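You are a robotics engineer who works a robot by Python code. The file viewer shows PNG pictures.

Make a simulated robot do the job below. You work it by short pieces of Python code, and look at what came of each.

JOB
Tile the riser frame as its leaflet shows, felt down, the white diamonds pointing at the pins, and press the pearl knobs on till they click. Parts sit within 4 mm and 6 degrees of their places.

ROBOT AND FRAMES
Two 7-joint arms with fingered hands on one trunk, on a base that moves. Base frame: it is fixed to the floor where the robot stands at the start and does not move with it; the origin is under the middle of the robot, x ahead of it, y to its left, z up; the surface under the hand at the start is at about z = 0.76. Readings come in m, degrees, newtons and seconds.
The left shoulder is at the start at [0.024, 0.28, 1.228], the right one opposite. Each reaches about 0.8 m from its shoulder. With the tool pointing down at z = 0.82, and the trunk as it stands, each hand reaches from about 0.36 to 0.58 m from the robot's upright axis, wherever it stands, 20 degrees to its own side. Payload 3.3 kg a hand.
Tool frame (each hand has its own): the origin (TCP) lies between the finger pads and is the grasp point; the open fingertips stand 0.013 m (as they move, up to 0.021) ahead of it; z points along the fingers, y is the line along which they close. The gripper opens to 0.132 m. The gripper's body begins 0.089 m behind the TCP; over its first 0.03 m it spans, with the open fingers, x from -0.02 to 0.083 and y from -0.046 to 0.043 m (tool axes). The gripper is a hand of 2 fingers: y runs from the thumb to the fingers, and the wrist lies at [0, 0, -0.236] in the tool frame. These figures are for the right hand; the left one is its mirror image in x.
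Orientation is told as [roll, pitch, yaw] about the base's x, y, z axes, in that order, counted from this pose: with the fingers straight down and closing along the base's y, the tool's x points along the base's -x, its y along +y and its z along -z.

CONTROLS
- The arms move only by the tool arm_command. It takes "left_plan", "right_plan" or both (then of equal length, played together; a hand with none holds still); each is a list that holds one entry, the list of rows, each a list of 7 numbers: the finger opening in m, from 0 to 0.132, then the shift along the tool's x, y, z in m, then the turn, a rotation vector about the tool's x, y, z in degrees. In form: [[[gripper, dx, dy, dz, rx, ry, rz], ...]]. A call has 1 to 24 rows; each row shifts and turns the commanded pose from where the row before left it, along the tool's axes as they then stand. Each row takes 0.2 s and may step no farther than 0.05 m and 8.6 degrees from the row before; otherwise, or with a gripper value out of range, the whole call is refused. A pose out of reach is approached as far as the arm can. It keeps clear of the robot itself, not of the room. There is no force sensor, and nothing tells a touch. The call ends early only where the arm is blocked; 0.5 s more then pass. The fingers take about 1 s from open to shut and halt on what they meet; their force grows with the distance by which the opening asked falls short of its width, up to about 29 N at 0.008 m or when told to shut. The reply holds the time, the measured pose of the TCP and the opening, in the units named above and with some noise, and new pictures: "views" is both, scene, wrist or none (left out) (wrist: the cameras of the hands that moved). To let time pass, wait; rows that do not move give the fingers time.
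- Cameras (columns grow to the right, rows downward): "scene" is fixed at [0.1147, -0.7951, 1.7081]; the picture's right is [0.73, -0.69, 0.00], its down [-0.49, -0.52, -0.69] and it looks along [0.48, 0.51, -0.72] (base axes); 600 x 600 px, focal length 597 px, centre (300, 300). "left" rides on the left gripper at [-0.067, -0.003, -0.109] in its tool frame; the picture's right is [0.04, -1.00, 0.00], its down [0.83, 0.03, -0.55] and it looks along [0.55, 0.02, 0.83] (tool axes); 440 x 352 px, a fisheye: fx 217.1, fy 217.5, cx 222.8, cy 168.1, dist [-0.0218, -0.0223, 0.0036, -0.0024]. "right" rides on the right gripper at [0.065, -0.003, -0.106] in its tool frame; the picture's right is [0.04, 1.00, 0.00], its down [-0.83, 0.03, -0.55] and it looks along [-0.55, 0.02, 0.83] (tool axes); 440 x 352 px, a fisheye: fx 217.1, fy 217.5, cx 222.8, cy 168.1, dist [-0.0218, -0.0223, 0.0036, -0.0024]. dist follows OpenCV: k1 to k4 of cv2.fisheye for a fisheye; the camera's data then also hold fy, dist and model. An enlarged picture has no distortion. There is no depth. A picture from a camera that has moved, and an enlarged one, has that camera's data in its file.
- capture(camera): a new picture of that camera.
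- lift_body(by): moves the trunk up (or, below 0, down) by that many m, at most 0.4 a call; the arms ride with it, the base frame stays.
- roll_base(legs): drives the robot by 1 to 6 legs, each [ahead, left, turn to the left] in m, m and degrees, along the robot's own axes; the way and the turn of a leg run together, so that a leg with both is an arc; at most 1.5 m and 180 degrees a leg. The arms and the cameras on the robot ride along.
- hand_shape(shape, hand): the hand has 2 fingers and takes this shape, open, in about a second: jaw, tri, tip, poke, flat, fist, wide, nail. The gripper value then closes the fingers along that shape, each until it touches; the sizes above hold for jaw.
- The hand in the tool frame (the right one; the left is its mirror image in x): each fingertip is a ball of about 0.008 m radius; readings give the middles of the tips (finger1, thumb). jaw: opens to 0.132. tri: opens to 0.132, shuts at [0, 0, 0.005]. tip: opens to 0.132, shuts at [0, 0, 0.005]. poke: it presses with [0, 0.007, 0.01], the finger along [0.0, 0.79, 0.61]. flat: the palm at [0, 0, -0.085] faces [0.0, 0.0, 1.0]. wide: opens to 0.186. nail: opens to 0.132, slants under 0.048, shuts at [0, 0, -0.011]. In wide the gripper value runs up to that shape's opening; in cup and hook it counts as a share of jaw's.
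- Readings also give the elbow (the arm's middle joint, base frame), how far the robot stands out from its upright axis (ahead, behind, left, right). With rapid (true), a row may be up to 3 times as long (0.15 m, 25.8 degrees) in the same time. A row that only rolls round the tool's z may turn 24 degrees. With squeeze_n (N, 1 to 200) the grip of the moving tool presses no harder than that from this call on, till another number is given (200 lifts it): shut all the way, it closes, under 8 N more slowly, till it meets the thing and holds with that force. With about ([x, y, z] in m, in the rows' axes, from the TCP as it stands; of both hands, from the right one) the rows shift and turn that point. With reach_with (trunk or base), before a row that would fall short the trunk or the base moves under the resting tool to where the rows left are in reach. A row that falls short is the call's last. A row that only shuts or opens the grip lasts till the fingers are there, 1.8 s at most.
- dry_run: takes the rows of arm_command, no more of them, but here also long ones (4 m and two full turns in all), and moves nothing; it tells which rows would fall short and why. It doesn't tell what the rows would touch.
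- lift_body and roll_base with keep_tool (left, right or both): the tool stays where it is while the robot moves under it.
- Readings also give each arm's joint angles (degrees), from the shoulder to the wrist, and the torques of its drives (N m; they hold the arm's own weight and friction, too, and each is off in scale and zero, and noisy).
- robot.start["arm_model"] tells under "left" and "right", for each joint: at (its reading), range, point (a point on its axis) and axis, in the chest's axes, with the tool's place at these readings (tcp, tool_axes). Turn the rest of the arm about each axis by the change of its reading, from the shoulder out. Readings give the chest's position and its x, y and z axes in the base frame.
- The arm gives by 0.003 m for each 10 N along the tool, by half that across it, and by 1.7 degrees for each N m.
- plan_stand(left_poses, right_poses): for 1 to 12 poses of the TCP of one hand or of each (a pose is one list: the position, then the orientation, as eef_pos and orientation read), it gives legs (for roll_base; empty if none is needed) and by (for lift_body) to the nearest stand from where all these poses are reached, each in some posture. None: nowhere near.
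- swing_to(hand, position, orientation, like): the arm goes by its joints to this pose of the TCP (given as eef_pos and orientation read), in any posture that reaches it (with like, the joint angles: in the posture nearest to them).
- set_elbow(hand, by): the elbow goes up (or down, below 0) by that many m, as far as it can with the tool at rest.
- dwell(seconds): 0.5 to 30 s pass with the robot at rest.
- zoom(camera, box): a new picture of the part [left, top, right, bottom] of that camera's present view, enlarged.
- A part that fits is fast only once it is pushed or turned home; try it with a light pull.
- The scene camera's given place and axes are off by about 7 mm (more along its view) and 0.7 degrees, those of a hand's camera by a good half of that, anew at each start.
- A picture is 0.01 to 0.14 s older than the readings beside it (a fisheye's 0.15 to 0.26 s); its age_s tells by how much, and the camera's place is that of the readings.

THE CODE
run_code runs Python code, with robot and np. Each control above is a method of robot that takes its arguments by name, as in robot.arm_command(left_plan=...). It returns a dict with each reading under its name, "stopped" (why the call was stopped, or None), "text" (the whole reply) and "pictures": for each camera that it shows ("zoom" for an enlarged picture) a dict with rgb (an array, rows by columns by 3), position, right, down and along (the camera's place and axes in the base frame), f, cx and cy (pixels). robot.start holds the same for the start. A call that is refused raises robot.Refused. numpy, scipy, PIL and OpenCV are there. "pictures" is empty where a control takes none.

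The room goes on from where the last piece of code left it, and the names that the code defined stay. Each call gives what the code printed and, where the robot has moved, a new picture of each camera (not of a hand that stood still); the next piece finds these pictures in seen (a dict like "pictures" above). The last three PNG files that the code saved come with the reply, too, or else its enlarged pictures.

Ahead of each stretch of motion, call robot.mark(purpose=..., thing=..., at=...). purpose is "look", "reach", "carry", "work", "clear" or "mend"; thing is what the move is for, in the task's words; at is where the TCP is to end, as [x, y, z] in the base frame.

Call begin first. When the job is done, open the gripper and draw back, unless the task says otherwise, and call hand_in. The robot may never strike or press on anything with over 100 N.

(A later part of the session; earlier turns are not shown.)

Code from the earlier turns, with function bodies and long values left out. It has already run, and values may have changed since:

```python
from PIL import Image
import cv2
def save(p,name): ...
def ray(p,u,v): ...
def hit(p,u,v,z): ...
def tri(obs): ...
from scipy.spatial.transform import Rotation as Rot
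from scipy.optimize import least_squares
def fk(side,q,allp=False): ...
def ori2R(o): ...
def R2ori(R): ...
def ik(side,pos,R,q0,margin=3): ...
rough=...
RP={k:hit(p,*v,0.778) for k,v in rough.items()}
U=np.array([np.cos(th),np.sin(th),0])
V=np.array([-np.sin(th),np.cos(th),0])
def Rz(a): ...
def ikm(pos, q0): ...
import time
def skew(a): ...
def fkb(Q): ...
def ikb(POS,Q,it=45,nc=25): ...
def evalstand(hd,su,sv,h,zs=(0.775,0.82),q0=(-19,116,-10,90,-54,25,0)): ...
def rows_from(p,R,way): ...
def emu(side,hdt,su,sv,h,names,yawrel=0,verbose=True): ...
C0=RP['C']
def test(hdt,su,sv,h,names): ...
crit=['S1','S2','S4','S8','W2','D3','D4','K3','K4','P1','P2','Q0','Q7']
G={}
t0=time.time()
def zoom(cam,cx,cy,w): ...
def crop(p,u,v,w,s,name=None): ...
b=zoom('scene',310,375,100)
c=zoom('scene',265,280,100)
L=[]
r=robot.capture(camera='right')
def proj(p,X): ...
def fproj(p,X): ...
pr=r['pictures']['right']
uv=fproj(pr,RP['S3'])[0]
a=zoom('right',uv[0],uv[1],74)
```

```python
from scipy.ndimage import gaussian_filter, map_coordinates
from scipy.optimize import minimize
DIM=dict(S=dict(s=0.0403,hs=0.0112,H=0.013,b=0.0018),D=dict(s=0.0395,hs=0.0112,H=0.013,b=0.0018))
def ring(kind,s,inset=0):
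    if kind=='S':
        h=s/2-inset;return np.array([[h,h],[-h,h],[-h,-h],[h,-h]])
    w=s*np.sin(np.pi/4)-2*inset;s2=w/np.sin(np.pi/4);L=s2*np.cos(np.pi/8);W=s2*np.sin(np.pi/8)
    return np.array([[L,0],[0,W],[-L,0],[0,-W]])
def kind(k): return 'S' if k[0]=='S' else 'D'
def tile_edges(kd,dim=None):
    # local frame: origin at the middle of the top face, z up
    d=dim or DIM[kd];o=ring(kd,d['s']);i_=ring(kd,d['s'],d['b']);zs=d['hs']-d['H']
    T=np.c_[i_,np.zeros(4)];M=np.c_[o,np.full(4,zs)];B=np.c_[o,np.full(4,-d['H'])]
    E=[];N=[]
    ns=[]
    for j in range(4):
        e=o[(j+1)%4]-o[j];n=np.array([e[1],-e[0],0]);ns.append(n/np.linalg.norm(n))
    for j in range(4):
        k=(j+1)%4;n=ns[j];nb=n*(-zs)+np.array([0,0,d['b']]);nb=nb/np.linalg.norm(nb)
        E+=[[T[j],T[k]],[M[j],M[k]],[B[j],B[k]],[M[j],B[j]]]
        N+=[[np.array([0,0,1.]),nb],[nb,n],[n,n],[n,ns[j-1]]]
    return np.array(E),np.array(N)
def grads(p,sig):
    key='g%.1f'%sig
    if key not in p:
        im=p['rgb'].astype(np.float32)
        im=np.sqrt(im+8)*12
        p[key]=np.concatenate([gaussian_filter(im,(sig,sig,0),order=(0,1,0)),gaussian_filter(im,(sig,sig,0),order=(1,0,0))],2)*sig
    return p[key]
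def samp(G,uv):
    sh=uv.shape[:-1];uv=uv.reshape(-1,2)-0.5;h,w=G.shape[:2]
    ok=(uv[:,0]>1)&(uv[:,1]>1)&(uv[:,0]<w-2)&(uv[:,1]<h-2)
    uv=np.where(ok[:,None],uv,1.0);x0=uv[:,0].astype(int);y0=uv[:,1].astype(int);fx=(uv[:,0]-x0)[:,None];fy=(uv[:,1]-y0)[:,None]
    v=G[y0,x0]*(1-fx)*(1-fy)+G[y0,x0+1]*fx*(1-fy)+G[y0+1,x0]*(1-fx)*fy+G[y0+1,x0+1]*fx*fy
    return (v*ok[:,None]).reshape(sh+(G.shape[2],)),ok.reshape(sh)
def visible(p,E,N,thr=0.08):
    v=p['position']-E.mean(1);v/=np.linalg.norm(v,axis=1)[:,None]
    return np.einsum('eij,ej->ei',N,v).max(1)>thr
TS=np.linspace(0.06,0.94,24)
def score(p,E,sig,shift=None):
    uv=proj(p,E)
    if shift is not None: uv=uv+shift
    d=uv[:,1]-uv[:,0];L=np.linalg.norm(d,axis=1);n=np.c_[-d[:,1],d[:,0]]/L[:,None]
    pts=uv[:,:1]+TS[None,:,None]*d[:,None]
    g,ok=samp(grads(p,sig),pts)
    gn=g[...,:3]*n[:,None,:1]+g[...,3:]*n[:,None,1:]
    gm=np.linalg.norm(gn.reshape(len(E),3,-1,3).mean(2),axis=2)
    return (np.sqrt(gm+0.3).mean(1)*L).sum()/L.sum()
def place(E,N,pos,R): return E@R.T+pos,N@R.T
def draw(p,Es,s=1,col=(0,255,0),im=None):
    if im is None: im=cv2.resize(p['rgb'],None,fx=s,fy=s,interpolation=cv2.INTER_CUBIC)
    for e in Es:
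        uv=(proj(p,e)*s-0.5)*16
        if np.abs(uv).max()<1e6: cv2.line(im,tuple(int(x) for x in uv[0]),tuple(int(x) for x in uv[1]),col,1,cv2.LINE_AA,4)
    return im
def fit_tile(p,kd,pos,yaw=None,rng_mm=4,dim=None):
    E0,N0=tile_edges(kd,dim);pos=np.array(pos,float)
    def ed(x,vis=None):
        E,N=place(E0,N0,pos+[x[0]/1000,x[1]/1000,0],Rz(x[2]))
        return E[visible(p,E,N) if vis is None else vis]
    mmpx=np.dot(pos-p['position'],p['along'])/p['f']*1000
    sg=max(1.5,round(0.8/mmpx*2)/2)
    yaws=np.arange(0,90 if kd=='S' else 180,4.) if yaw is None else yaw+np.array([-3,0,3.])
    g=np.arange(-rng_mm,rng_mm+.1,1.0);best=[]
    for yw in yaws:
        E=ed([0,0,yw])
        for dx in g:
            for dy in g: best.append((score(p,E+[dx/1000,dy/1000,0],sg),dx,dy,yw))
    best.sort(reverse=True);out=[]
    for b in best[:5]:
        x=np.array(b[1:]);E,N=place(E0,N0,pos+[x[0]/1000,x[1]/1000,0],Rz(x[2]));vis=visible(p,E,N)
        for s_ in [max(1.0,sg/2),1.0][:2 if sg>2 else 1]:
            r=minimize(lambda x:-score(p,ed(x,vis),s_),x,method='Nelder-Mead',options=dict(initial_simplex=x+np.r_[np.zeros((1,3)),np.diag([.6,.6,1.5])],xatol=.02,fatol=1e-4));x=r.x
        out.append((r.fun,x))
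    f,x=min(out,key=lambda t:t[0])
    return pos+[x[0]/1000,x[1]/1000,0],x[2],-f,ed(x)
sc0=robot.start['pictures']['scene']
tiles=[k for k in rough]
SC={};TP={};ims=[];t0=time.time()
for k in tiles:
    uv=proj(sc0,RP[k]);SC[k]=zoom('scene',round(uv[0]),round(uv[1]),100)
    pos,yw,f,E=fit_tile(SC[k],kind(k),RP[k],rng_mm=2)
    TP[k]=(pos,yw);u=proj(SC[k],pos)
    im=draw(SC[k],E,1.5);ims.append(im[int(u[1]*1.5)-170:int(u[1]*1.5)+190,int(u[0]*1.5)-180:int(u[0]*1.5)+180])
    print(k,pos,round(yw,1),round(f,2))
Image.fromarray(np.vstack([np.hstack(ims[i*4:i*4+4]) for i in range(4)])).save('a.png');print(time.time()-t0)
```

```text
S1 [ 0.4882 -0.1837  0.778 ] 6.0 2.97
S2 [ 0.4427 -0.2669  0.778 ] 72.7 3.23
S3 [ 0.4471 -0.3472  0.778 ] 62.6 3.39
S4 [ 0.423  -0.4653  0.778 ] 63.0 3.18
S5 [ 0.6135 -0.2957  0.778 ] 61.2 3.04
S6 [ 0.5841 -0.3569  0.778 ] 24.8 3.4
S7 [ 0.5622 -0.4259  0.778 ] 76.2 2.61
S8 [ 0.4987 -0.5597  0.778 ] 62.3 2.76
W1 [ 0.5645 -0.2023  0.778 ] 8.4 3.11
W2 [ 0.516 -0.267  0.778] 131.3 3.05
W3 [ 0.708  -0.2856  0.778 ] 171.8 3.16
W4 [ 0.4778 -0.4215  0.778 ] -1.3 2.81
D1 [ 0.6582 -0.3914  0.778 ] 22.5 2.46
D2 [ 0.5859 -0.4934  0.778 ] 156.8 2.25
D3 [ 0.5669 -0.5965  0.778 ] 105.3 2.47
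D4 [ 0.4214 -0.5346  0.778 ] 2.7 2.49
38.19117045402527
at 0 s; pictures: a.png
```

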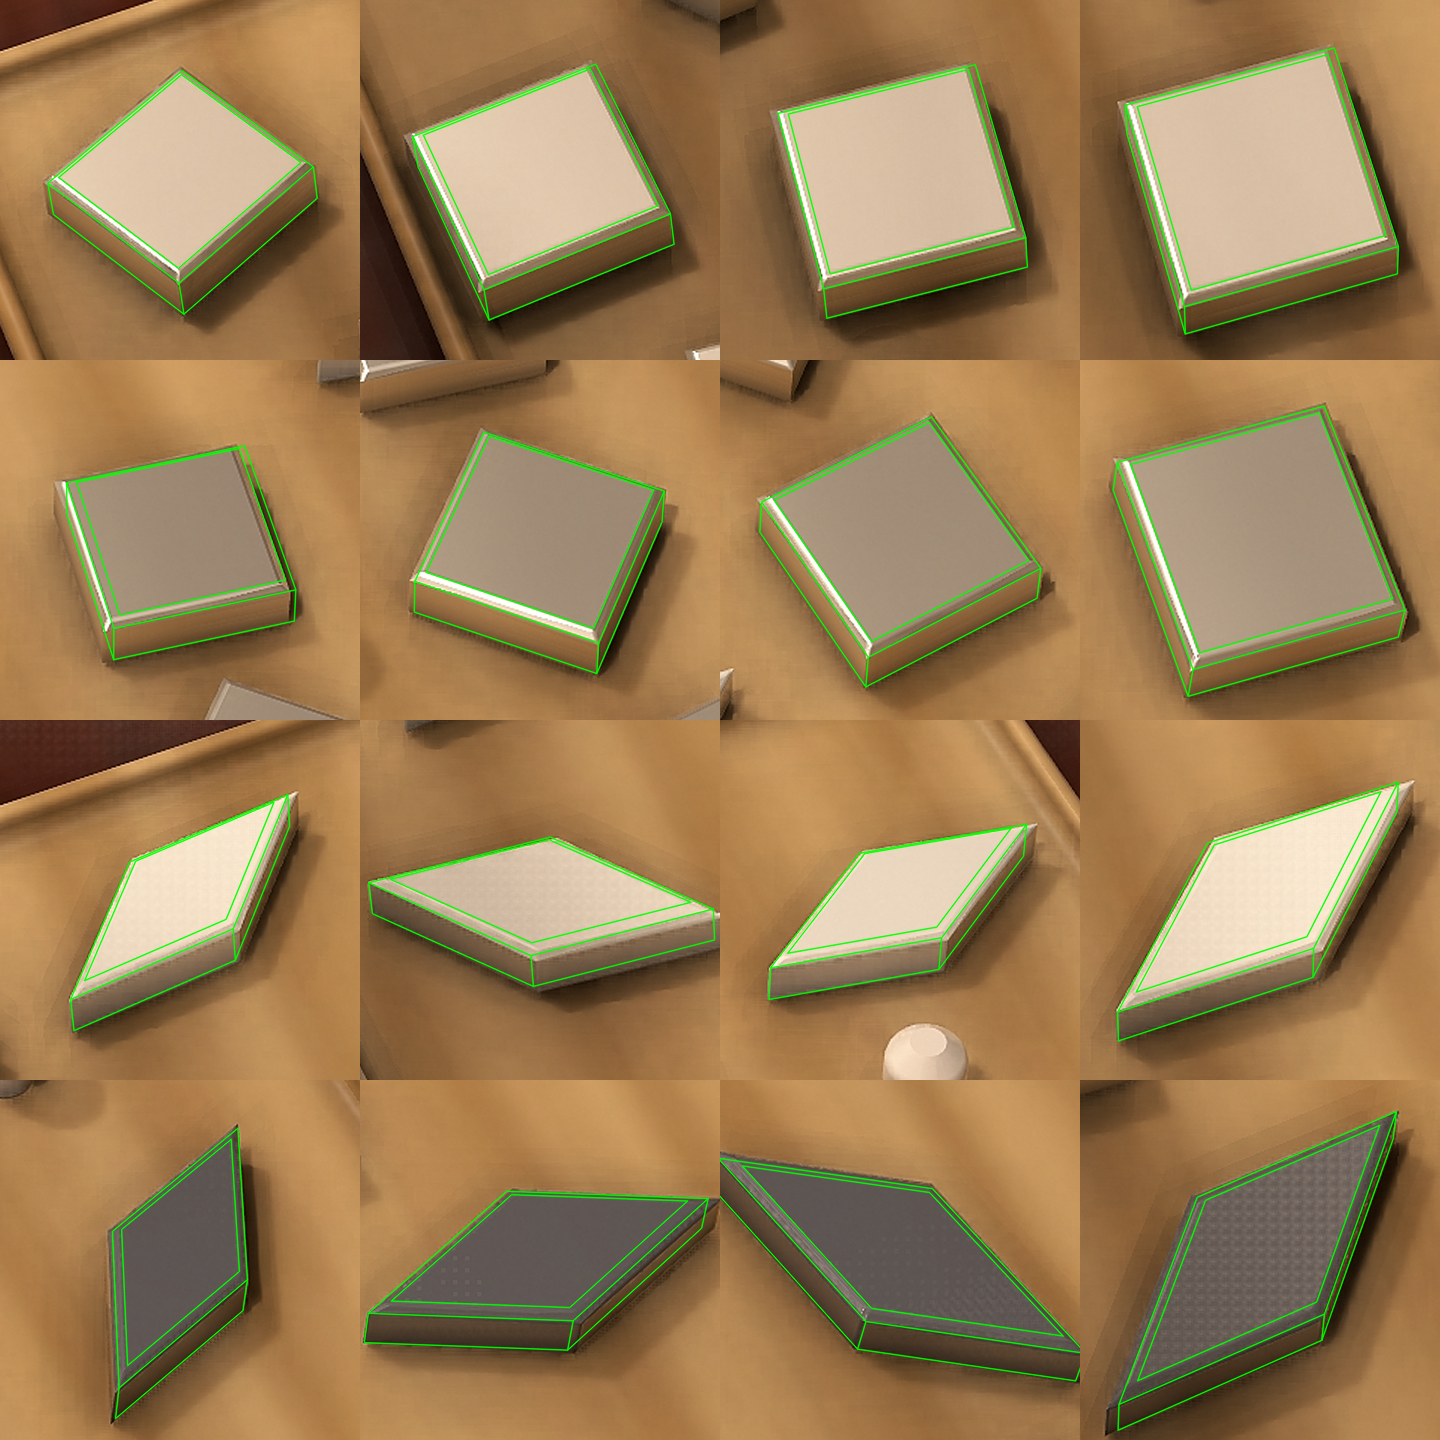

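```python
def fit_dims(k,p,pos,yw,d0):
    kd=kind(k)
    def ed(x,vis=None):
        dim=dict(s=x[3]/1000,hs=x[4]/1000,H=(x[4]+x[5])/1000,b=x[6]/1000)
        E,N=place(*tile_edges(kd,dim),pos+[x[0]/1000,x[1]/1000,0],Rz(yw+x[2]))
        return E[vis] if vis is not None else visible(p,E,N)
    best=None
    for dx,dy in [(0,0),(-.7,0),(.7,0),(0,.7),(0,-.7)]:
        x=np.r_[dx,dy,0,d0];vis=ed(x)
        for sg in [1.5,1.0]:
            r=minimize(lambda x:-score(p,ed(x,vis),sg),x,method='Nelder-Mead',options=dict(initial_simplex=x+np.r_[np.zeros((1,7)),np.diag([.4,.4,.7,.4,.5,.3,.3])],xatol=.02,fatol=1e-4));x=r.x
        if best is None or r.fun<best[0]: best=(r.fun,x)
    return best[1],ed(best[1],vis),-best[0]
ims=[]
for k in tiles:
    x,E,f=fit_dims(k,SC[k],*TP[k],[41,11.5,1.2,1.8]);print(k,x.round(2),round(f,2))
    u=proj(SC[k],TP[k][0]);im=draw(SC[k],E,1.5);ims.append(im[int(u[1]*1.5)-170:int(u[1]*1.5)+190,int(u[0]*1.5)-180:int(u[0]*1.5)+180])
Image.fromarray(np.vstack([np.hstack(ims[i*4:i*4+4]) for i in range(4)])).save('a.png')
```

```text
S1 [-0.36  0.18  0.09 40.85 11.25  2.02  1.24] 3.63
S2 [-0.83  0.56  0.22 41.37 11.13  1.66  1.45] 4.28
S3 [-0.62  0.46  0.2  41.37 11.04  1.57  1.39] 4.35
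S4 [ 0.31  0.07 -0.01 40.05 11.3   2.88  0.58] 4.27
S5 [-0.58  1.    0.06 40.74 12.33  1.41  1.  ] 3.12
S6 [-0.15  0.24 -0.18 41.2  11.69  0.92  2.04] 3.63
S7 [-0.55 -0.    0.06 38.12 14.31  0.   -0.01] 3.12
S8 [ 0.44 -0.67 -0.22 39.8  11.35  1.95  0.61] 3.6
W1 [-0.13 -1.64 -0.79 40.99 10.84  0.01  0.01] 4.79
W2 [ 0.37 -1.54 -1.44 41.25 10.87  1.83  1.21] 4.23
W3 [-0.43 -1.71 -0.98 40.92 10.83  0.02  0.01] 4.58
W4 [ 0.41 -1.46 -1.4  40.94 12.35 -0.01 -0.01] 4.65
D1 [-1.24 -0.44 -0.34 40.57 11.73 -0.01  0.02] 3.53
D2 [-0.08 -1.31 -0.8  40.34 11.77  0.    0.08] 3.29
D3 [ 0.58  0.78 -0.57 40.31 11.97  2.57  1.32] 3.34
D4 [-0.35  0.45 -0.61 40.1  11.69  2.54  1.16] 2.89
at 0 s; pictures: a.png
```

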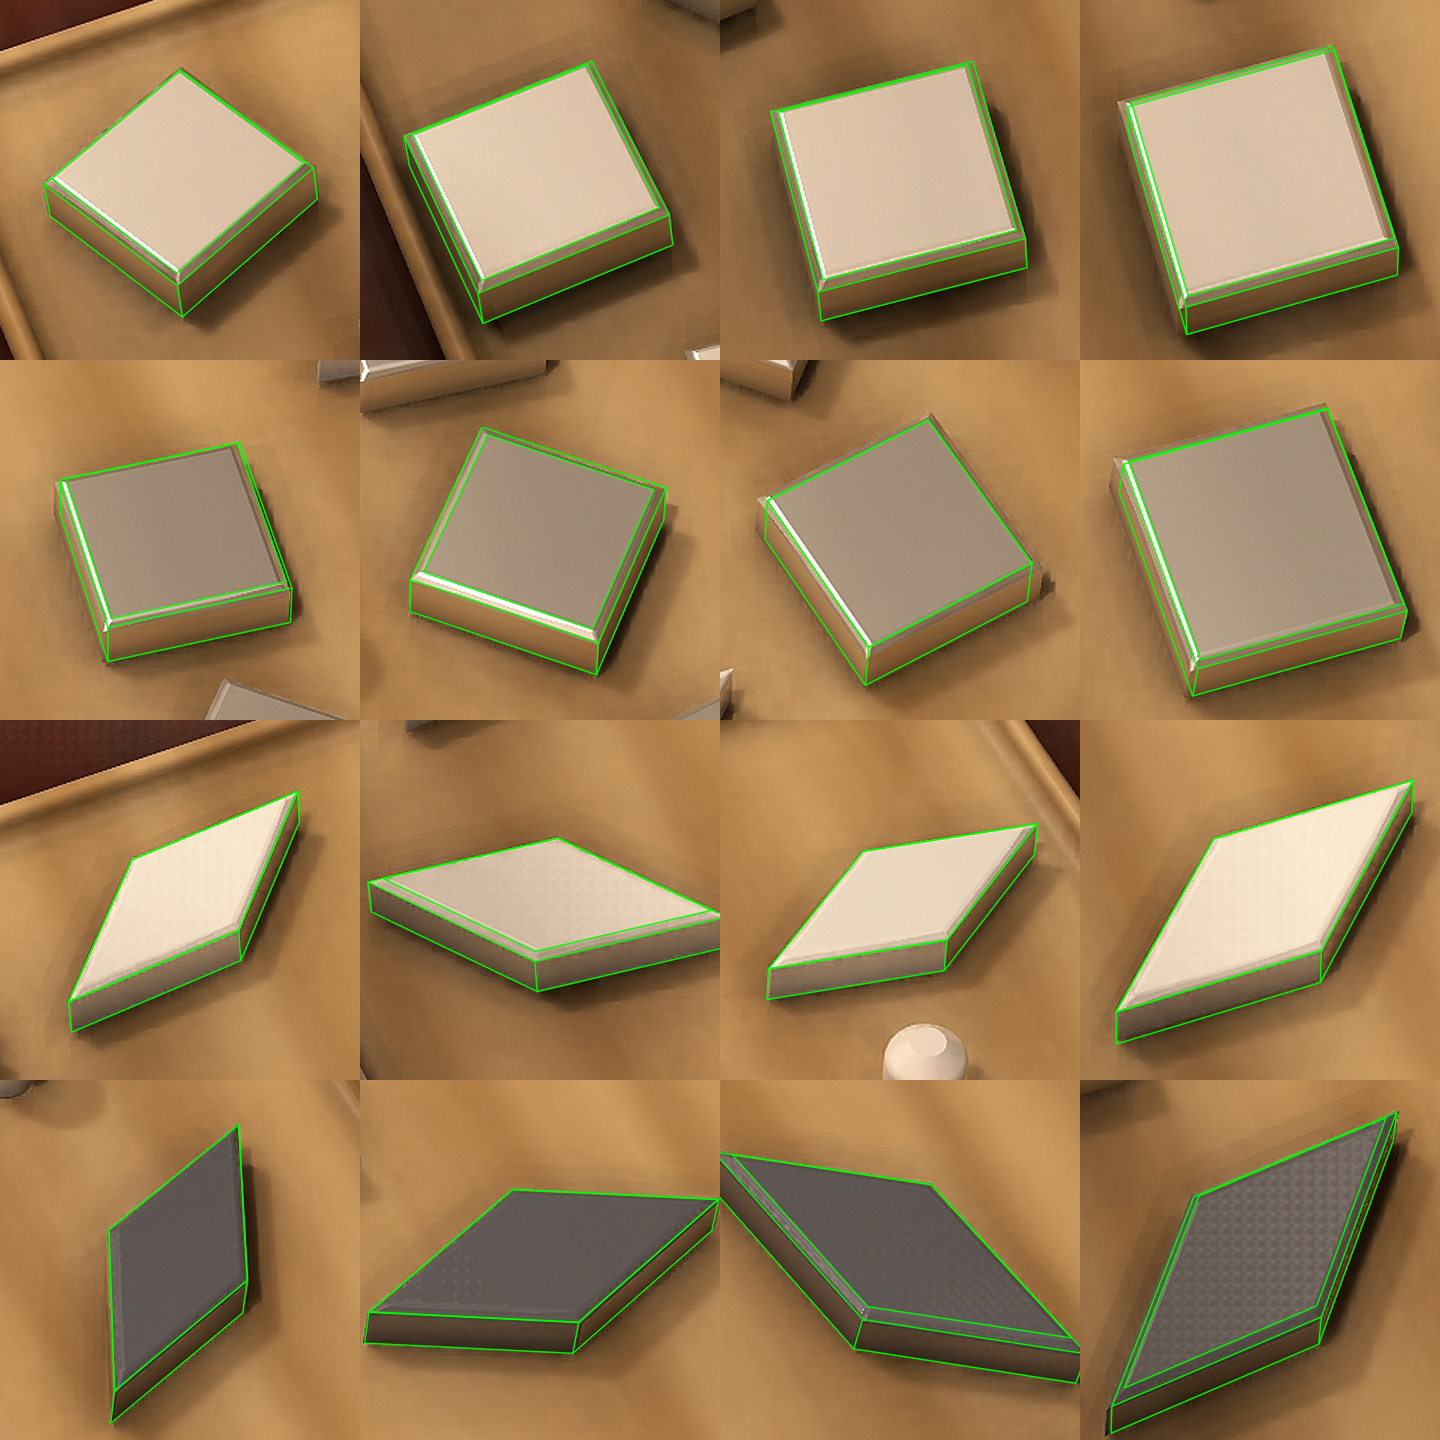

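```python
DIM=dict(S=dict(s=0.0413,hs=0.0112,H=0.0128,b=0.0015),D=dict(s=0.0408,hs=0.0112,H=0.0128,b=0.0015))
def frame_edges(a,g,ro):
    E=[];lab=[]
    for k in range(8):
        R=Rz(45*k)
        o=ring('D',a,g);P=np.c_[2.2304*a-o[:,1],o[:,0],np.zeros(4)]@R.T   # 0: +tangential tip,1: inner obtuse,2: -tip,3: outer
        for j in range(4): E.append([P[j],P[(j+1)%4]]);lab.append('in' if j<2 else 'out')
        r=ro/np.cos(np.pi/8)
        E.append([R@[r,0,0],Rz(45*k+45)@[r,0,0]]);lab.append('rim')
    return np.array(E),np.array(lab)
def edge_pts(p,E,R_px,sig=1.0,nseg=3,minamp=1.0,ns=8):
    # for each part of each edge: strongest coherent gradient across it; returns edge index, t, pixel, amplitude
    uv=proj(p,E);d=uv[:,1]-uv[:,0];L=np.linalg.norm(d,axis=1);n=np.c_[-d[:,1],d[:,0]]/L[:,None]
    ts=np.linspace(0.07,0.93,nseg*ns);off=np.arange(-R_px,R_px+.01,0.25)
    pts=uv[:,None,None,0]+ts[None,:,None,None]*d[:,None,None]+off[None,None,:,None]*n[:,None,None]
    g,ok=samp(grads(p,sig),pts)
    gn=g[...,:3]*n[:,None,None,:1]+g[...,3:]*n[:,None,None,1:]
    gm=np.linalg.norm(gn.reshape(len(E),nseg,ns,len(off),3).mean(2),axis=-1)
    okk=ok.reshape(len(E),nseg,ns,len(off)).all((2,3));tm=ts.reshape(nseg,ns).mean(1);out=[]
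    for e in range(len(E)):
        for s_ in range(nseg):
            if not okk[e,s_]: continue
            v=gm[e,s_];j=v.argmax()
            if j==0 or j==len(v)-1 or v[j]<minamp: continue
            dj=0.5*(v[j-1]-v[j+1])/(v[j-1]-2*v[j]+v[j+1]-1e-9)
            out.append((e,tm[s_],*(uv[e,0]+tm[s_]*d[e]+(off[j]+dj*0.25)*n[e]),v[j]))
    return np.array(out).reshape(-1,5)
def edge_res(p,E,M):
    uv=proj(p,E[M[:,0].astype(int)]);d=uv[:,1]-uv[:,0];n=np.c_[-d[:,1],d[:,0]]/np.linalg.norm(d,axis=1)[:,None]
    return ((M[:,2:4]-uv[:,0])*n).sum(1)
FS=[zoom('scene',cx,cy,100) for cx,cy in [(268,278),(292,278)]]
def fE(x):
    E,lab=frame_edges(x[3]/1000,x[4]/1000,x[5]/1000);return E@Rz(x[2]).T+[x[0]/1000,x[1]/1000,0.78],lab
x=np.array([749.3,-55.2,2.96,42.2,0.45,111.0])
for Rp in [4,3,2,2]:
    E,lab=fE(x);Ms=[edge_pts(p,E,Rp) for p in FS];Ms=[M[lab[M[:,0].astype(int)]!='out'] for M in Ms]
    s=least_squares(lambda y:np.r_[np.concatenate([edge_res(p,fE(np.r_[y[:4],0.45,y[4]])[0],M) for p,M in zip(FS,Ms)])],np.r_[x[:4],x[5]],loss='soft_l1',f_scale=0.4);x=np.r_[s.x[:4],0.45,s.x[4]]
    print(x,np.std(s.fun))
Image.fromarray(draw(FS[0],fE(x)[0],2.5)).save('a.png')
FX=x
W0={}
for k in ['W1','W2','W3','W4','D1','D2','S1','S3','S4','S5','S6','S7','S8']:
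    uv=fproj(pr,RP[k]+[0,-0.009,0])[0];W0[k]=zoom('right',uv[0],uv[1],72)
Image.fromarray(np.vstack([np.hstack([cv2.resize(W0[k]['rgb'],(300,300)) for k in list(W0)[i*4:i*4+4]]) for i in range(3)])).save('b.png')
```

```text
[749.2221 -55.2112   3.4791  42.2519   0.45   111.0739] 1.0421392447902598
[749.2126 -55.2219   3.4546  42.2472   0.45   111.0219] 1.0267949344858027
[749.2107 -55.2159   3.4556  42.2495   0.45   111.0076] 1.0247832150798393
[749.2097 -55.2169   3.4554  42.2489   0.45   111.0084] 1.0258477962891688
at 0 s; pictures: a.png, b.png
```

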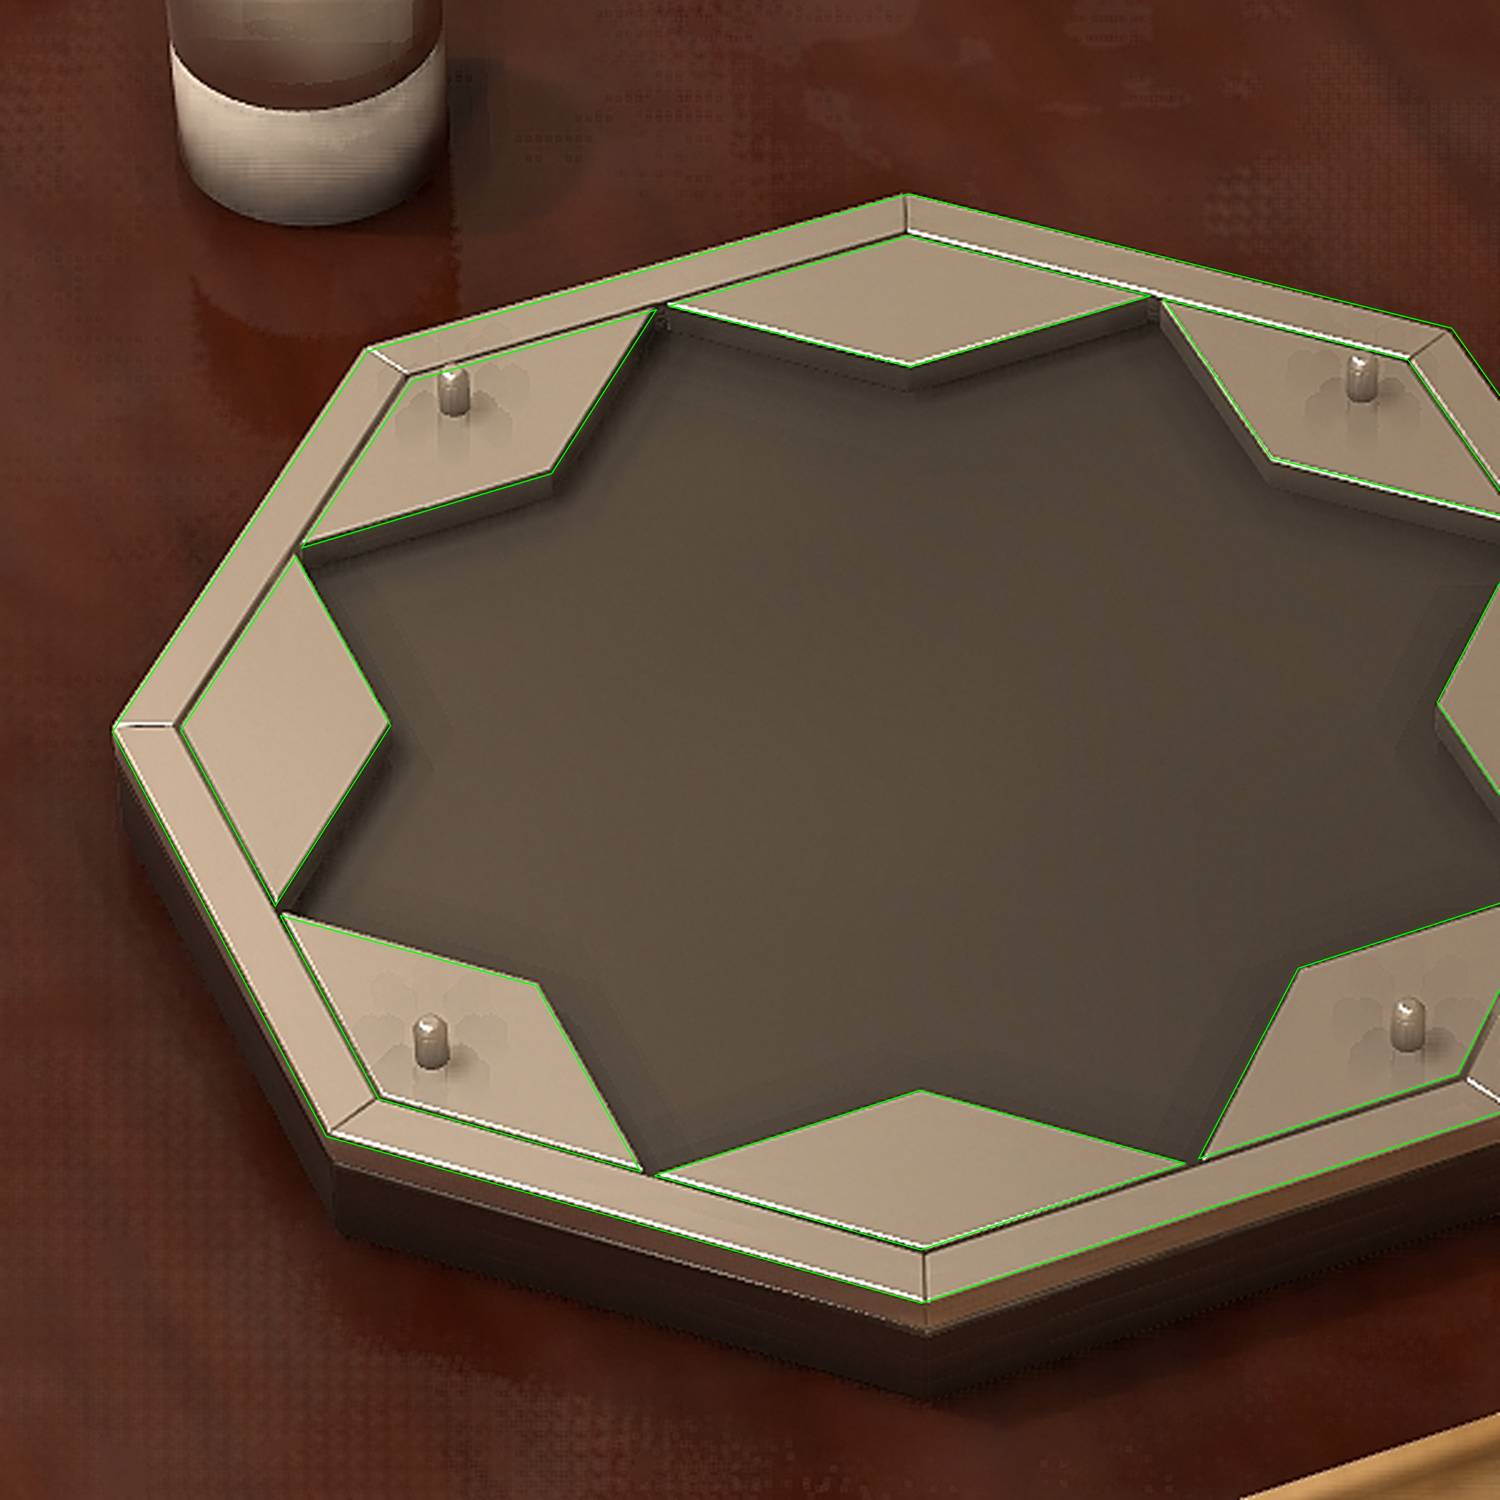

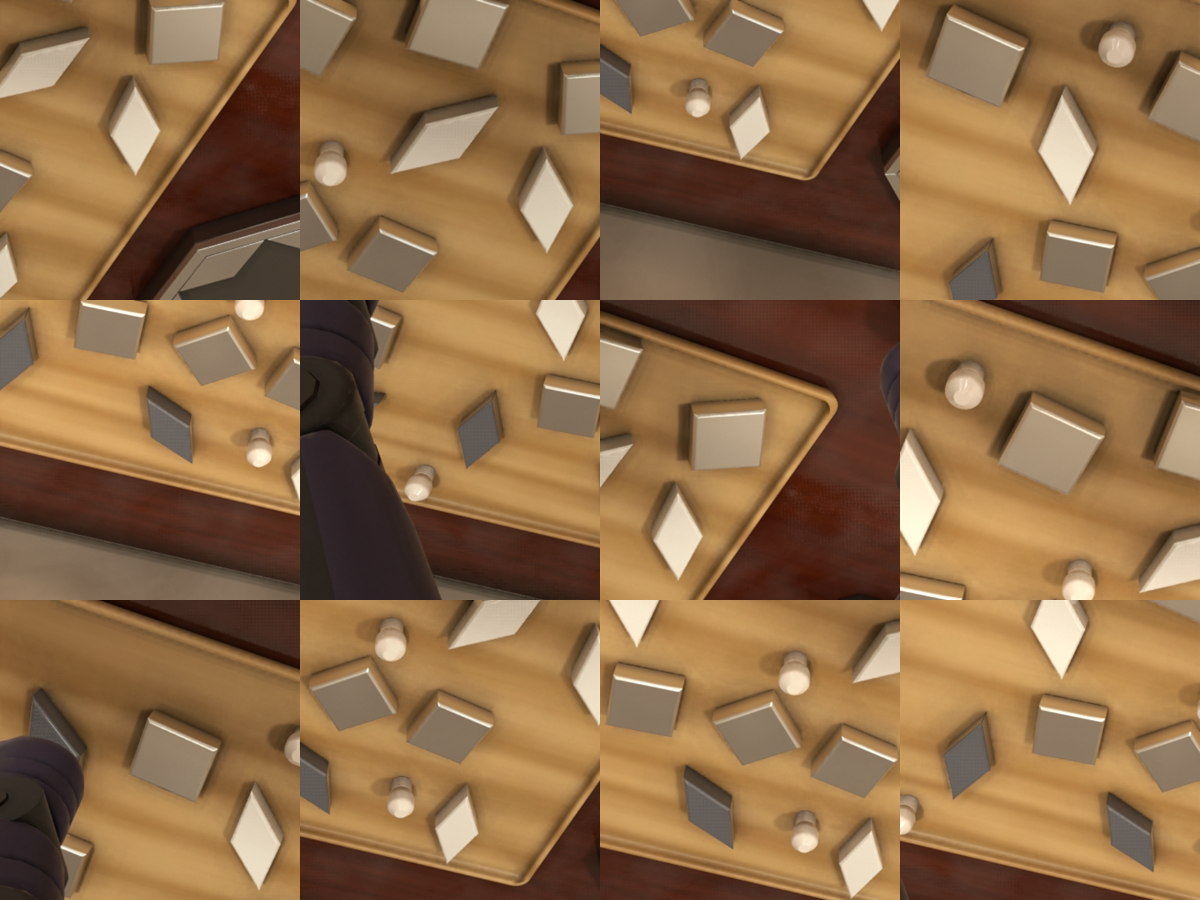

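```python
robot.mark(purpose='reach',thing='first square tile (stand side-on to the table)',at=[0.43,0.04,1.05])
r=robot.roll_base(legs=[[0,0,53.7]]);print(r['text']);LAST=r
pl=robot.capture(camera='left')['pictures']['left'];save(pl,'a.png')
```

```text
t: 2.7
left_eef_pos: [0.1931, 0.2072, 1.0754]
left_orientation: [0.2, 0.1, 53.5]
left_width: 0.132
left_shape: jaw
left_fingertips: [[0.0005, 0.0737, 0.005], [0.0, -0.0746, 0.0047]]
left_joint angles: [123.8, -14.8, -88.9, 86.8, -83.7, 31.9, -76.3]
left_joint torques: [10.33, 5.09, 3.76, -2.62, 0.07, -0.16, 0.06]
left_elbow: [0.0063, 0.3086, 1.3765]
right_eef_pos: [0.4323, 0.04, 1.0468]
right_orientation: [0.1, 0.1, 53.3]
right_width: 0.132
right_shape: jaw
right_fingertips: [[0.0004, 0.0743, 0.005], [0.0, -0.0736, 0.0044]]
right_joint angles: [-28.2, 134.2, 42.8, 133.7, -64.8, 29.0, 77.4]
right_joint torques: [8.69, 4.06, 3.76, -1.95, -0.06, 0.04, 0.04]
right_elbow: [0.471, -0.1624, 1.4069]
trunk travel left (down, up): [-0.509, 0.252]
robot x, y, heading: [-0.0015, 0.0034, 53.7]
stands out: [0.374, 0.296, 0.342, 0.551]
chest position: [0.0052, 0.0053, 1.2268]
chest axes: [[0.5948, 0.8036, -0.0208], [-0.8037, 0.595, 0.0017], [0.0137, 0.0157, 0.9998]]
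at 3 s; pictures: scene, right, left, a.png
```

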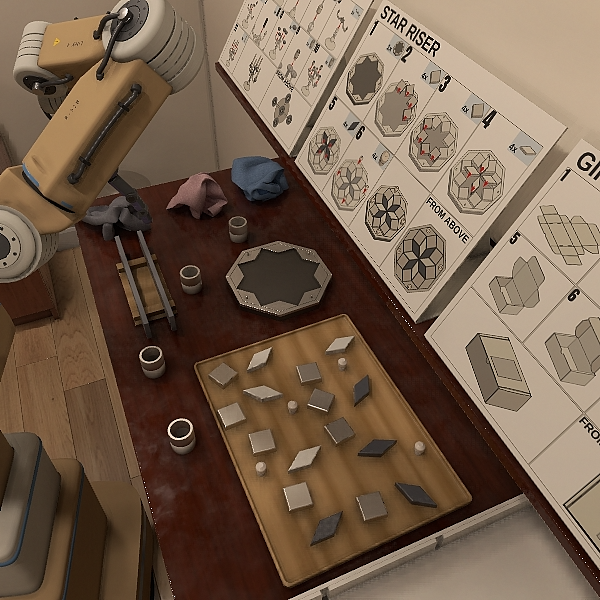

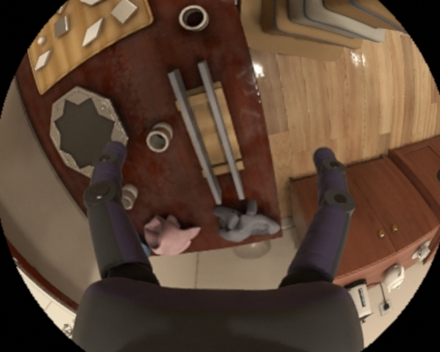

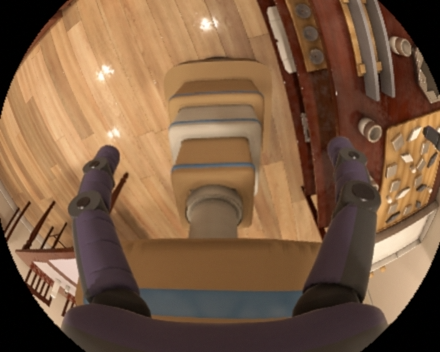

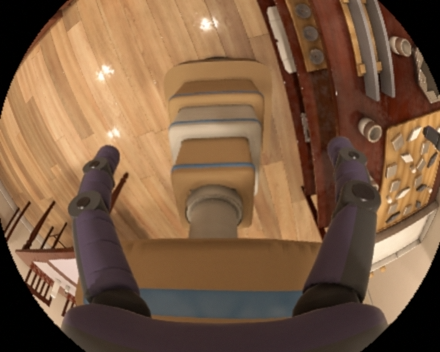

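```python
r=robot.zoom(camera='left',box=[200,0,400,240]);LZ=r['pictures']['zoom'];Image.fromarray(cv2.resize(LZ['rgb'],None,fx=2,fy=2,interpolation=cv2.INTER_CUBIC)).save('a.png')
r=robot.zoom(camera='left',box=[240,0,350,110]);LZ2=r['pictures']['zoom'];Image.fromarray(cv2.resize(LZ2['rgb'],None,fx=2,fy=2,interpolation=cv2.INTER_CUBIC)).save('b.png')
r=robot.zoom(camera='left',box=[270,130,370,230]);LZ3=r['pictures']['zoom'];Image.fromarray(cv2.resize(LZ3['rgb'],None,fx=2,fy=2,interpolation=cv2.INTER_CUBIC)).save('c.png')
print(LZ['position']@U,LZ['position']@V)
pr1=robot.capture(camera='right')['pictures']['right']
uv=fproj(pr1,C0)[0];print(uv)
F1=[zoom('right',uv[0],uv[1],90)]
W1={}
for k in ['W1','W2','W3','S1','S5']:
    uv=fproj(pr1,RP[k]+[0,-0.009,0])[0];print(k,uv)
    try: W1[k]=robot.zoom(camera='right',box=[uv[0]-36,max(0,uv[1]-36),uv[0]+36,max(0,uv[1]-36)+72])['pictures']['zoom']
    except robot.Refused as e: print(e)
```

```text
0.13658874721080339 0.32397710433822824
[ 81.2629 138.9042]
W1 [88.5573 28.2005]
W2 [91.1539 -6.7012]
W3 [38.0117 56.302 ]
S1 [121.7063   6.0971]
S5 [57.5554 21.8702]
at 3 s; pictures: a.png, b.png, c.png
```

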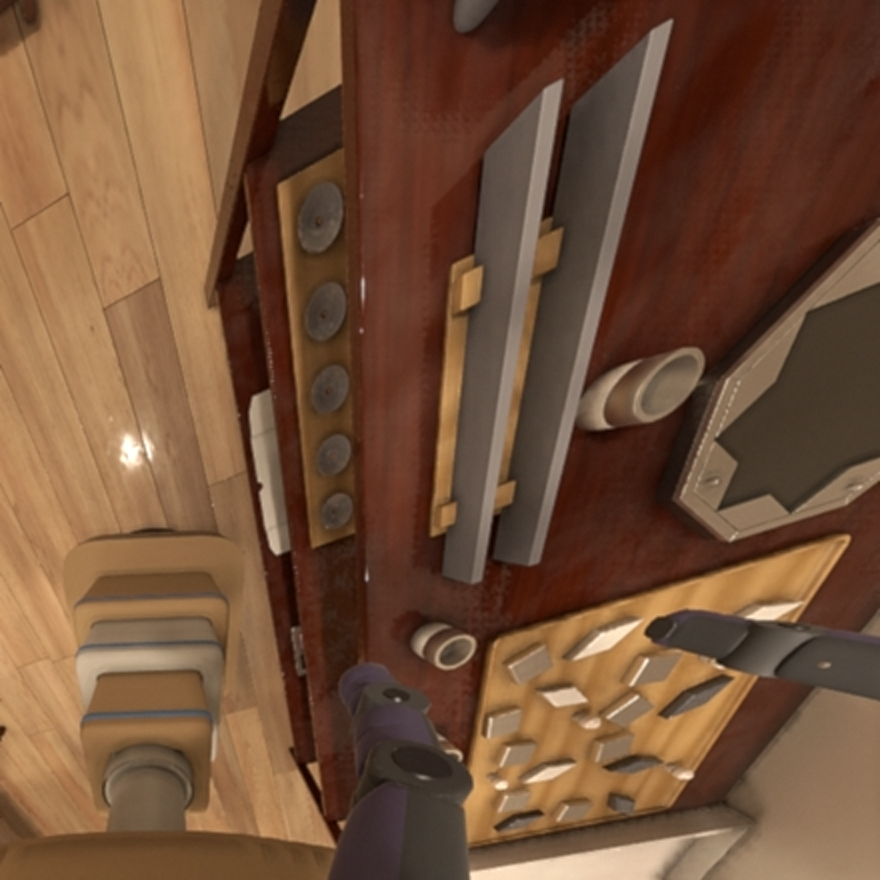

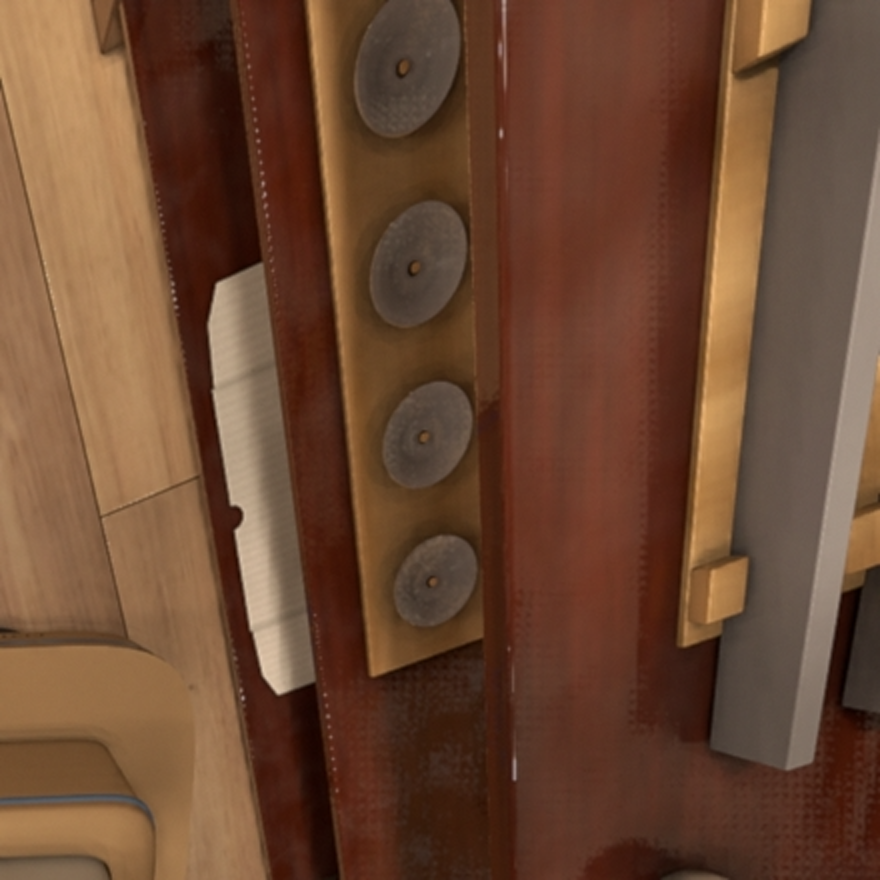

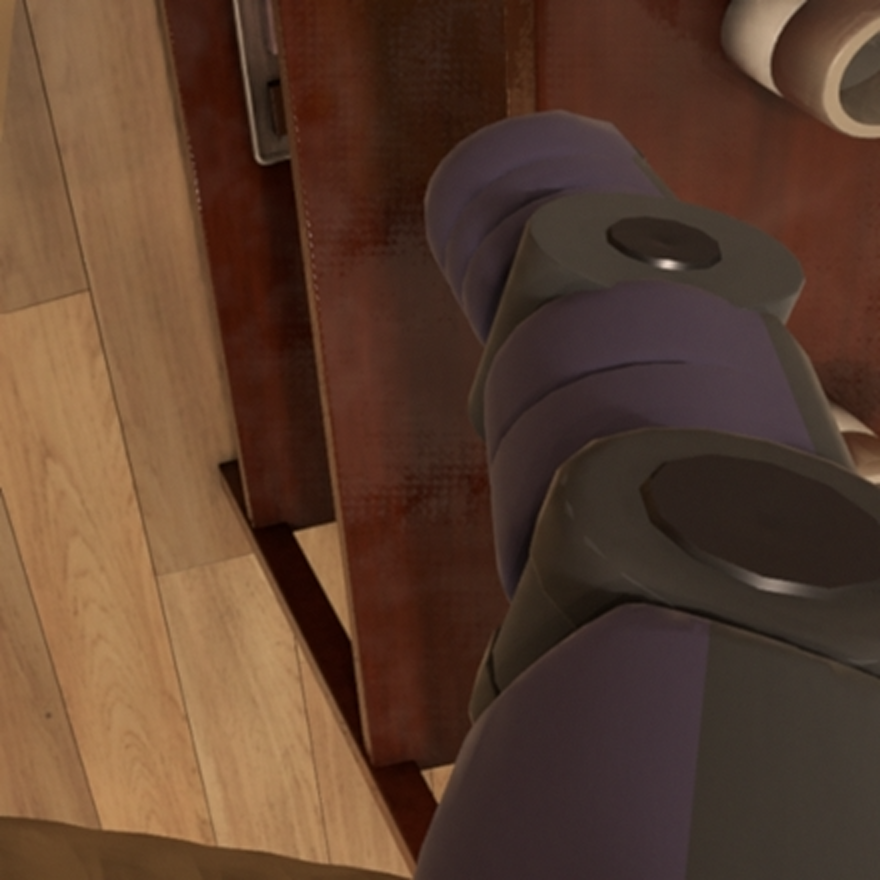

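```python
uvw=lambda X:(round(X@U,4),round(X@V,4),round(X[2],3))
print('post foot',uvw(hit(LZ,206/2,303/2,0)),uvw(hit(LZ2,101/2,52/2,0)),uvw(hit(LZ3,219/2,465/2,0)))
for z in [0.06,0.1,0.14]:print('low shelf',z,uvw(hit(LZ2,128/2,60/2,z)),uvw(hit(LZ2,265/2,860/2,z)),uvw(hit(LZ3,245/2,500/2,z)))
print('top',uvw(hit(LZ2,500/2,60/2,0.76)),uvw(hit(LZ2,515/2,860/2,0.76)),uvw(hit(LZ,338/2,815/2,0.76)))
hd=53.7;Rb=Rz(hd);b0=np.array([-0.0015,0.0034,0])
for z in [0.18,0.22,0.26]:
    print(z,[ (Rb.T@(hit(LZ2,u/2,v/2,z)-b0))[:2].round(3) for u,v in [(20,645),(130,648),(170,668),(192,705),(193,760),(180,870)]],[round(hit(LZ2,u/2,v/2,z)@U,3) for u,v in [(130,648),(170,668),(192,705),(193,760)]])
    print('  ',[ (Rb.T@(hit(LZ,u/2,v/2,z)-b0))[:2].round(3) for u,v in [(63,585),(243,565),(225,710)]])
print(LAST['stands out'])
```

```text
post foot (np.float64(0.3568), np.float64(0.64), np.float64(0.0)) (np.float64(0.3592), np.float64(0.6314), np.float64(0.0)) (np.float64(0.3625), np.float64(-0.7674), np.float64(0.0))
low shelf 0.06 (np.float64(0.3686), np.float64(0.6038), np.float64(0.06)) (np.float64(0.3689), np.float64(-0.125), np.float64(0.06)) (np.float64(0.3707), np.float64(-0.7693), np.float64(0.06))
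low shelf 0.1 (np.float64(0.3603), np.float64(0.5938), np.float64(0.1)) (np.float64(0.3607), np.float64(-0.1091), np.float64(0.1)) (np.float64(0.3624), np.float64(-0.7304), np.float64(0.1))
low shelf 0.14 (np.float64(0.3521), np.float64(0.5839), np.float64(0.14)) (np.float64(0.3524), np.float64(-0.0931), np.float64(0.14)) (np.float64(0.3541), np.float64(-0.6916), np.float64(0.14))
top (np.float64(0.3379), np.float64(0.3897), np.float64(0.76)) (np.float64(0.3397), np.float64(0.1138), np.float64(0.76)) (np.float64(0.284), np.float64(-0.2622), np.float64(0.76))
0.18 [array([ 0.256, -0.076]), array([ 0.248, -0.188]), array([ 0.228, -0.23 ]), array([ 0.192, -0.256]), array([ 0.137, -0.262]), array([ 0.016, -0.258])] [np.float64(0.249), np.float64(0.284), np.float64(0.298), np.float64(0.288)]
   [array([0.146, 0.251]), array([ 0.176, -0.258]), array([-0.298, -0.237])]
0.22 [array([ 0.259, -0.075]), array([ 0.252, -0.182]), array([ 0.233, -0.223]), array([ 0.198, -0.247]), array([ 0.145, -0.253]), array([ 0.03 , -0.249])] [np.float64(0.245), np.float64(0.278), np.float64(0.292), np.float64(0.282)]
   [array([0.154, 0.239]), array([ 0.182, -0.249]), array([-0.273, -0.229])]
0.26 [array([ 0.263, -0.073]), array([ 0.256, -0.176]), array([ 0.237, -0.215]), array([ 0.204, -0.239]), array([ 0.154, -0.244]), array([ 0.043, -0.241])] [np.float64(0.24), np.float64(0.272), np.float64(0.285), np.float64(0.276)]
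   [array([0.162, 0.227]), array([ 0.189, -0.24 ]), array([-0.247, -0.221])]
[0.374, 0.296, 0.342, 0.551]
at 3 s; pictures: none, as the robot has not moved
```

```python
crit2=['S1','S2','S3','S4','S8','W1','W2','W4','D3','D4','K2','K3','K4','P1','P2','Q0','Q7']
for cfg in [(77,0.335,0.0,-0.02),(77,0.335,0.0,-0.07),(77,0.335,0.0,-0.12),(77,0.335,0.0,-0.17),(77,0.335,-0.03,-0.03),(77,0.335,-0.03,-0.10),(77,0.335,0.025,-0.03),(81,0.345,0.0,-0.02),(81,0.345,0.0,-0.1)]:
    o=test(*cfg,crit2);G[cfg]=o;print(cfg,{k:v for k,v in o.items() if v})
```

```text
(77, 0.335, 0.0, -0.02) {'D3': ('3,4,5', 0.044), 'K4': ('3,4,5', 0.036), 'P2': ('3,4,5', 0.045)}
(77, 0.335, 0.0, -0.07) {'S1': ('3,5', 0.038), 'S2': ('3,5,6', 0.072), 'D3': ('3,4,5', 0.023), 'K4': ('3,4,5', 0.01), 'P2': ('3,4,5', 0.019), 'Q0': ('4', 0.033), 'Q7': ('4', 0.019)}
(77, 0.335, 0.0, -0.12) {'S1': ('3,4,5,6', 0.067), 'S2': ('3,4,5,6', 0.128), 'S3': ('3,4,5,6', 0.096), 'D3': ('3,4,5', 0.008), 'K3': ('3,4,5,6', 0.154), 'K4': ('4', 0.02), 'P2': ('4', 0.028)}
(77, 0.335, 0.0, -0.17) {'S1': ('3,4,5,6', 0.071), 'S2': ('3,4,5,6', 0.133), 'S3': ('3,4,5,6', 0.111), 'S4': ('3,4,5,6', 0.216), 'S8': ('3,4,5,6', 0.21), 'W2': ('5', 0.013), 'W4': ('3,4,5,6', 0.143), 'D3': ('4', 0.029), 'D4': ('3,4,5,6', 0.27), 'K2': ('3,4,5', 0.025), 'K3': ('3,4,5,6', 0.169)}
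(77, 0.335, -0.03, -0.03) {'D3': ('3,4,5', 0.016), 'K4': ('3,4,5', 0.01), 'P1': ('3,4,5', 0.008), 'P2': ('3,4,5,6', 0.059), 'Q0': ('3,4,5', 0.04), 'Q7': ('3,4,5', 0.026)}
(77, 0.335, -0.03, -0.1) {'S1': ('3,4,5,6', 0.05), 'S2': ('3,4,5,6', 0.113), 'D3': ('4', 0.012), 'P2': ('3,4,5', 0.019), 'Q0': ('4', 0.032), 'Q7': ('4', 0.012)}
(77, 0.335, 0.025, -0.03) {'S4': ('4', 0.013), 'S8': ('4', 0.015), 'D3': ('3,4,5,6', 0.061), 'K3': ('4', 0.023), 'K4': ('3,4,5', 0.048), 'P2': ('3,4,5', 0.033)}
(81, 0.345, 0.0, -0.02) {'S4': ('3,4,5', 0.029), 'D3': ('3,4,5', 0.035), 'D4': ('3,4,5,6', 0.061), 'K4': ('3,4,5', 0.028), 'P2': ('3,4,5', 0.034), 'Q0': ('3', 0.007), 'Q7': ('3', 0.005)}
(81, 0.345, 0.0, -0.1) {'S1': ('3,4,5,6', 0.072), 'S2': ('3,4,5,6', 0.139), 'S4': ('3,4,5', 0.017), 'D3': ('3,4,5', 0.008), 'D4': ('3,4,5', 0.048), 'K3': ('4', 0.013), 'K4': ('4', 0.028), 'P2': ('4', 0.022)}
at 3 s; pictures: scene
```

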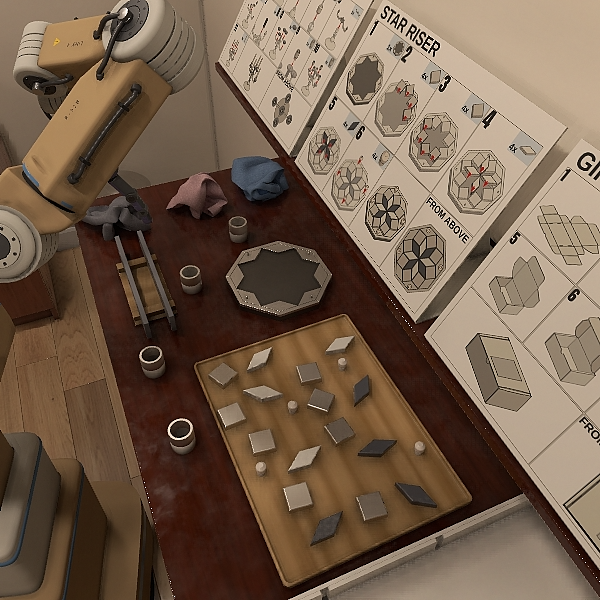

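```python
def corr(p,c):
    # c: shift (mm) and turn (deg) in the camera's own axes
    A=np.c_[p['right'],p['down'],p['along']]
    u_,_,vt=np.linalg.svd(A);A=u_@vt
    q=dict(p);q['position']=p['position']+A@c[:3]/1000
    A2=A@Rot.from_rotvec(np.radians(c[3:6])).as_matrix()
    q['right'],q['down'],q['along']=A2.T
    return q
def cp(p,c):
    for s_ in (1.0,1.5): grads(p,s_)
    return corr(p,c)
def coarse(p,E,R_px,step,sig):
    g=np.arange(-R_px,R_px+.1,step);b=max((score(p,E,sig,np.array([a,c])),a,c) for a in g for c in g)
    return np.array(b[1:])
def tile_obs(p,k,pos,yw,R_px=1.5):
    E,N=place(*tile_edges(kind(k)),pos,Rz(yw));vis=np.where(visible(p,E,N,0.12))[0]
    vis=vis[vis%4!=3]
    M=edge_pts(p,E[vis],R_px,minamp=2.0);M[:,0]=vis[M[:,0].astype(int)];return M
OBS=[];ims=[]
for k in tiles:
    pos,yw,f,E=fit_tile(SC[k],kind(k),TP[k][0],TP[k][1],rng_mm=2);TP[k]=(pos,yw)
    OBS.append(dict(p=SC[k],cam='scene',obj=k,pose=None))
for p in FS: OBS.append(dict(p=p,cam='scene',obj='F',pose=None))
WF={}
for nm,Wd in [(0,W0),(1,W1)]:
  for k,p in Wd.items():
    if k in ('S8','S4') or (nm==1 and k in('W2','S1')): continue
    pos,yw=TP[k];E,N=place(*tile_edges(kind(k)),pos,Rz(yw));E=E[visible(p,E,N)]
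    sh=coarse(p,E,50,3,2.5);u=proj(p,pos)+sh;pos2=hit(p,u[0],u[1],0.778)
    pos2,yw2,f,E=fit_tile(p,kind(k),pos2,yw,rng_mm=1);WF[nm,k]=(pos2,yw2)
    print(nm,k,((pos2-pos)*1000).round(1),round(yw2-yw,1),round(f,2))
    u=proj(p,pos2);im=np.pad(draw(p,E,1.5),((200,200),(200,200),(0,0)));ims.append(im[int(u[1]*1.5)+50:int(u[1]*1.5)+350,int(u[0]*1.5)+50:int(u[0]*1.5)+350])
while len(ims)%5: ims.append(ims[0]*0)
Image.fromarray(np.vstack([np.hstack(ims[i:i+5]) for i in range(0,len(ims),5)])).save('a.png')
p=F1[0];E,lab=fE(FX);sh=coarse(p,E,50,2,2.0);u=proj(p,C0)+sh;cF=hit(p,u[0],u[1],0.78);print('frame',(cF-C0)*1000)
Image.fromarray(draw(p,E+cF-C0,2)).save('b.png')
```

```text
0 W1 [ -5.3 -13.8   0. ] 0.9 3.38
0 W2 [ -3.1 -11.6   0. ] 1.6 3.3
0 W3 [-9.4 -8.4  0. ] 1.2 3.41
0 W4 [ 0.9 -6.7  0. ] 1.0 3.57
0 D1 [-4.9 -4.4  0. ] 1.7 2.9
0 D2 [-2.2 -2.2  0. ] 1.6 2.44
0 S1 [ -3.3 -14.8   0. ] 0.8 2.62
0 S3 [ 0.9 -9.   0. ] 1.0 2.71
0 S5 [-5.9 -9.9  0. ] 1.2 2.67
0 S6 [-2.6 -8.   0. ] 0.9 2.66
0 S7 [-1.2 -4.4  0. ] 1.0 3.3
1 W1 [0.1 2.4 0. ] 0.9 4.06
1 W3 [-1.   8.8  0. ] 2.1 4.17
1 S5 [-0.5  7.2  0. ] 1.4 2.91
frame [-10.7082   3.2399   0.    ]
at 3 s; pictures: a.png, b.png
```

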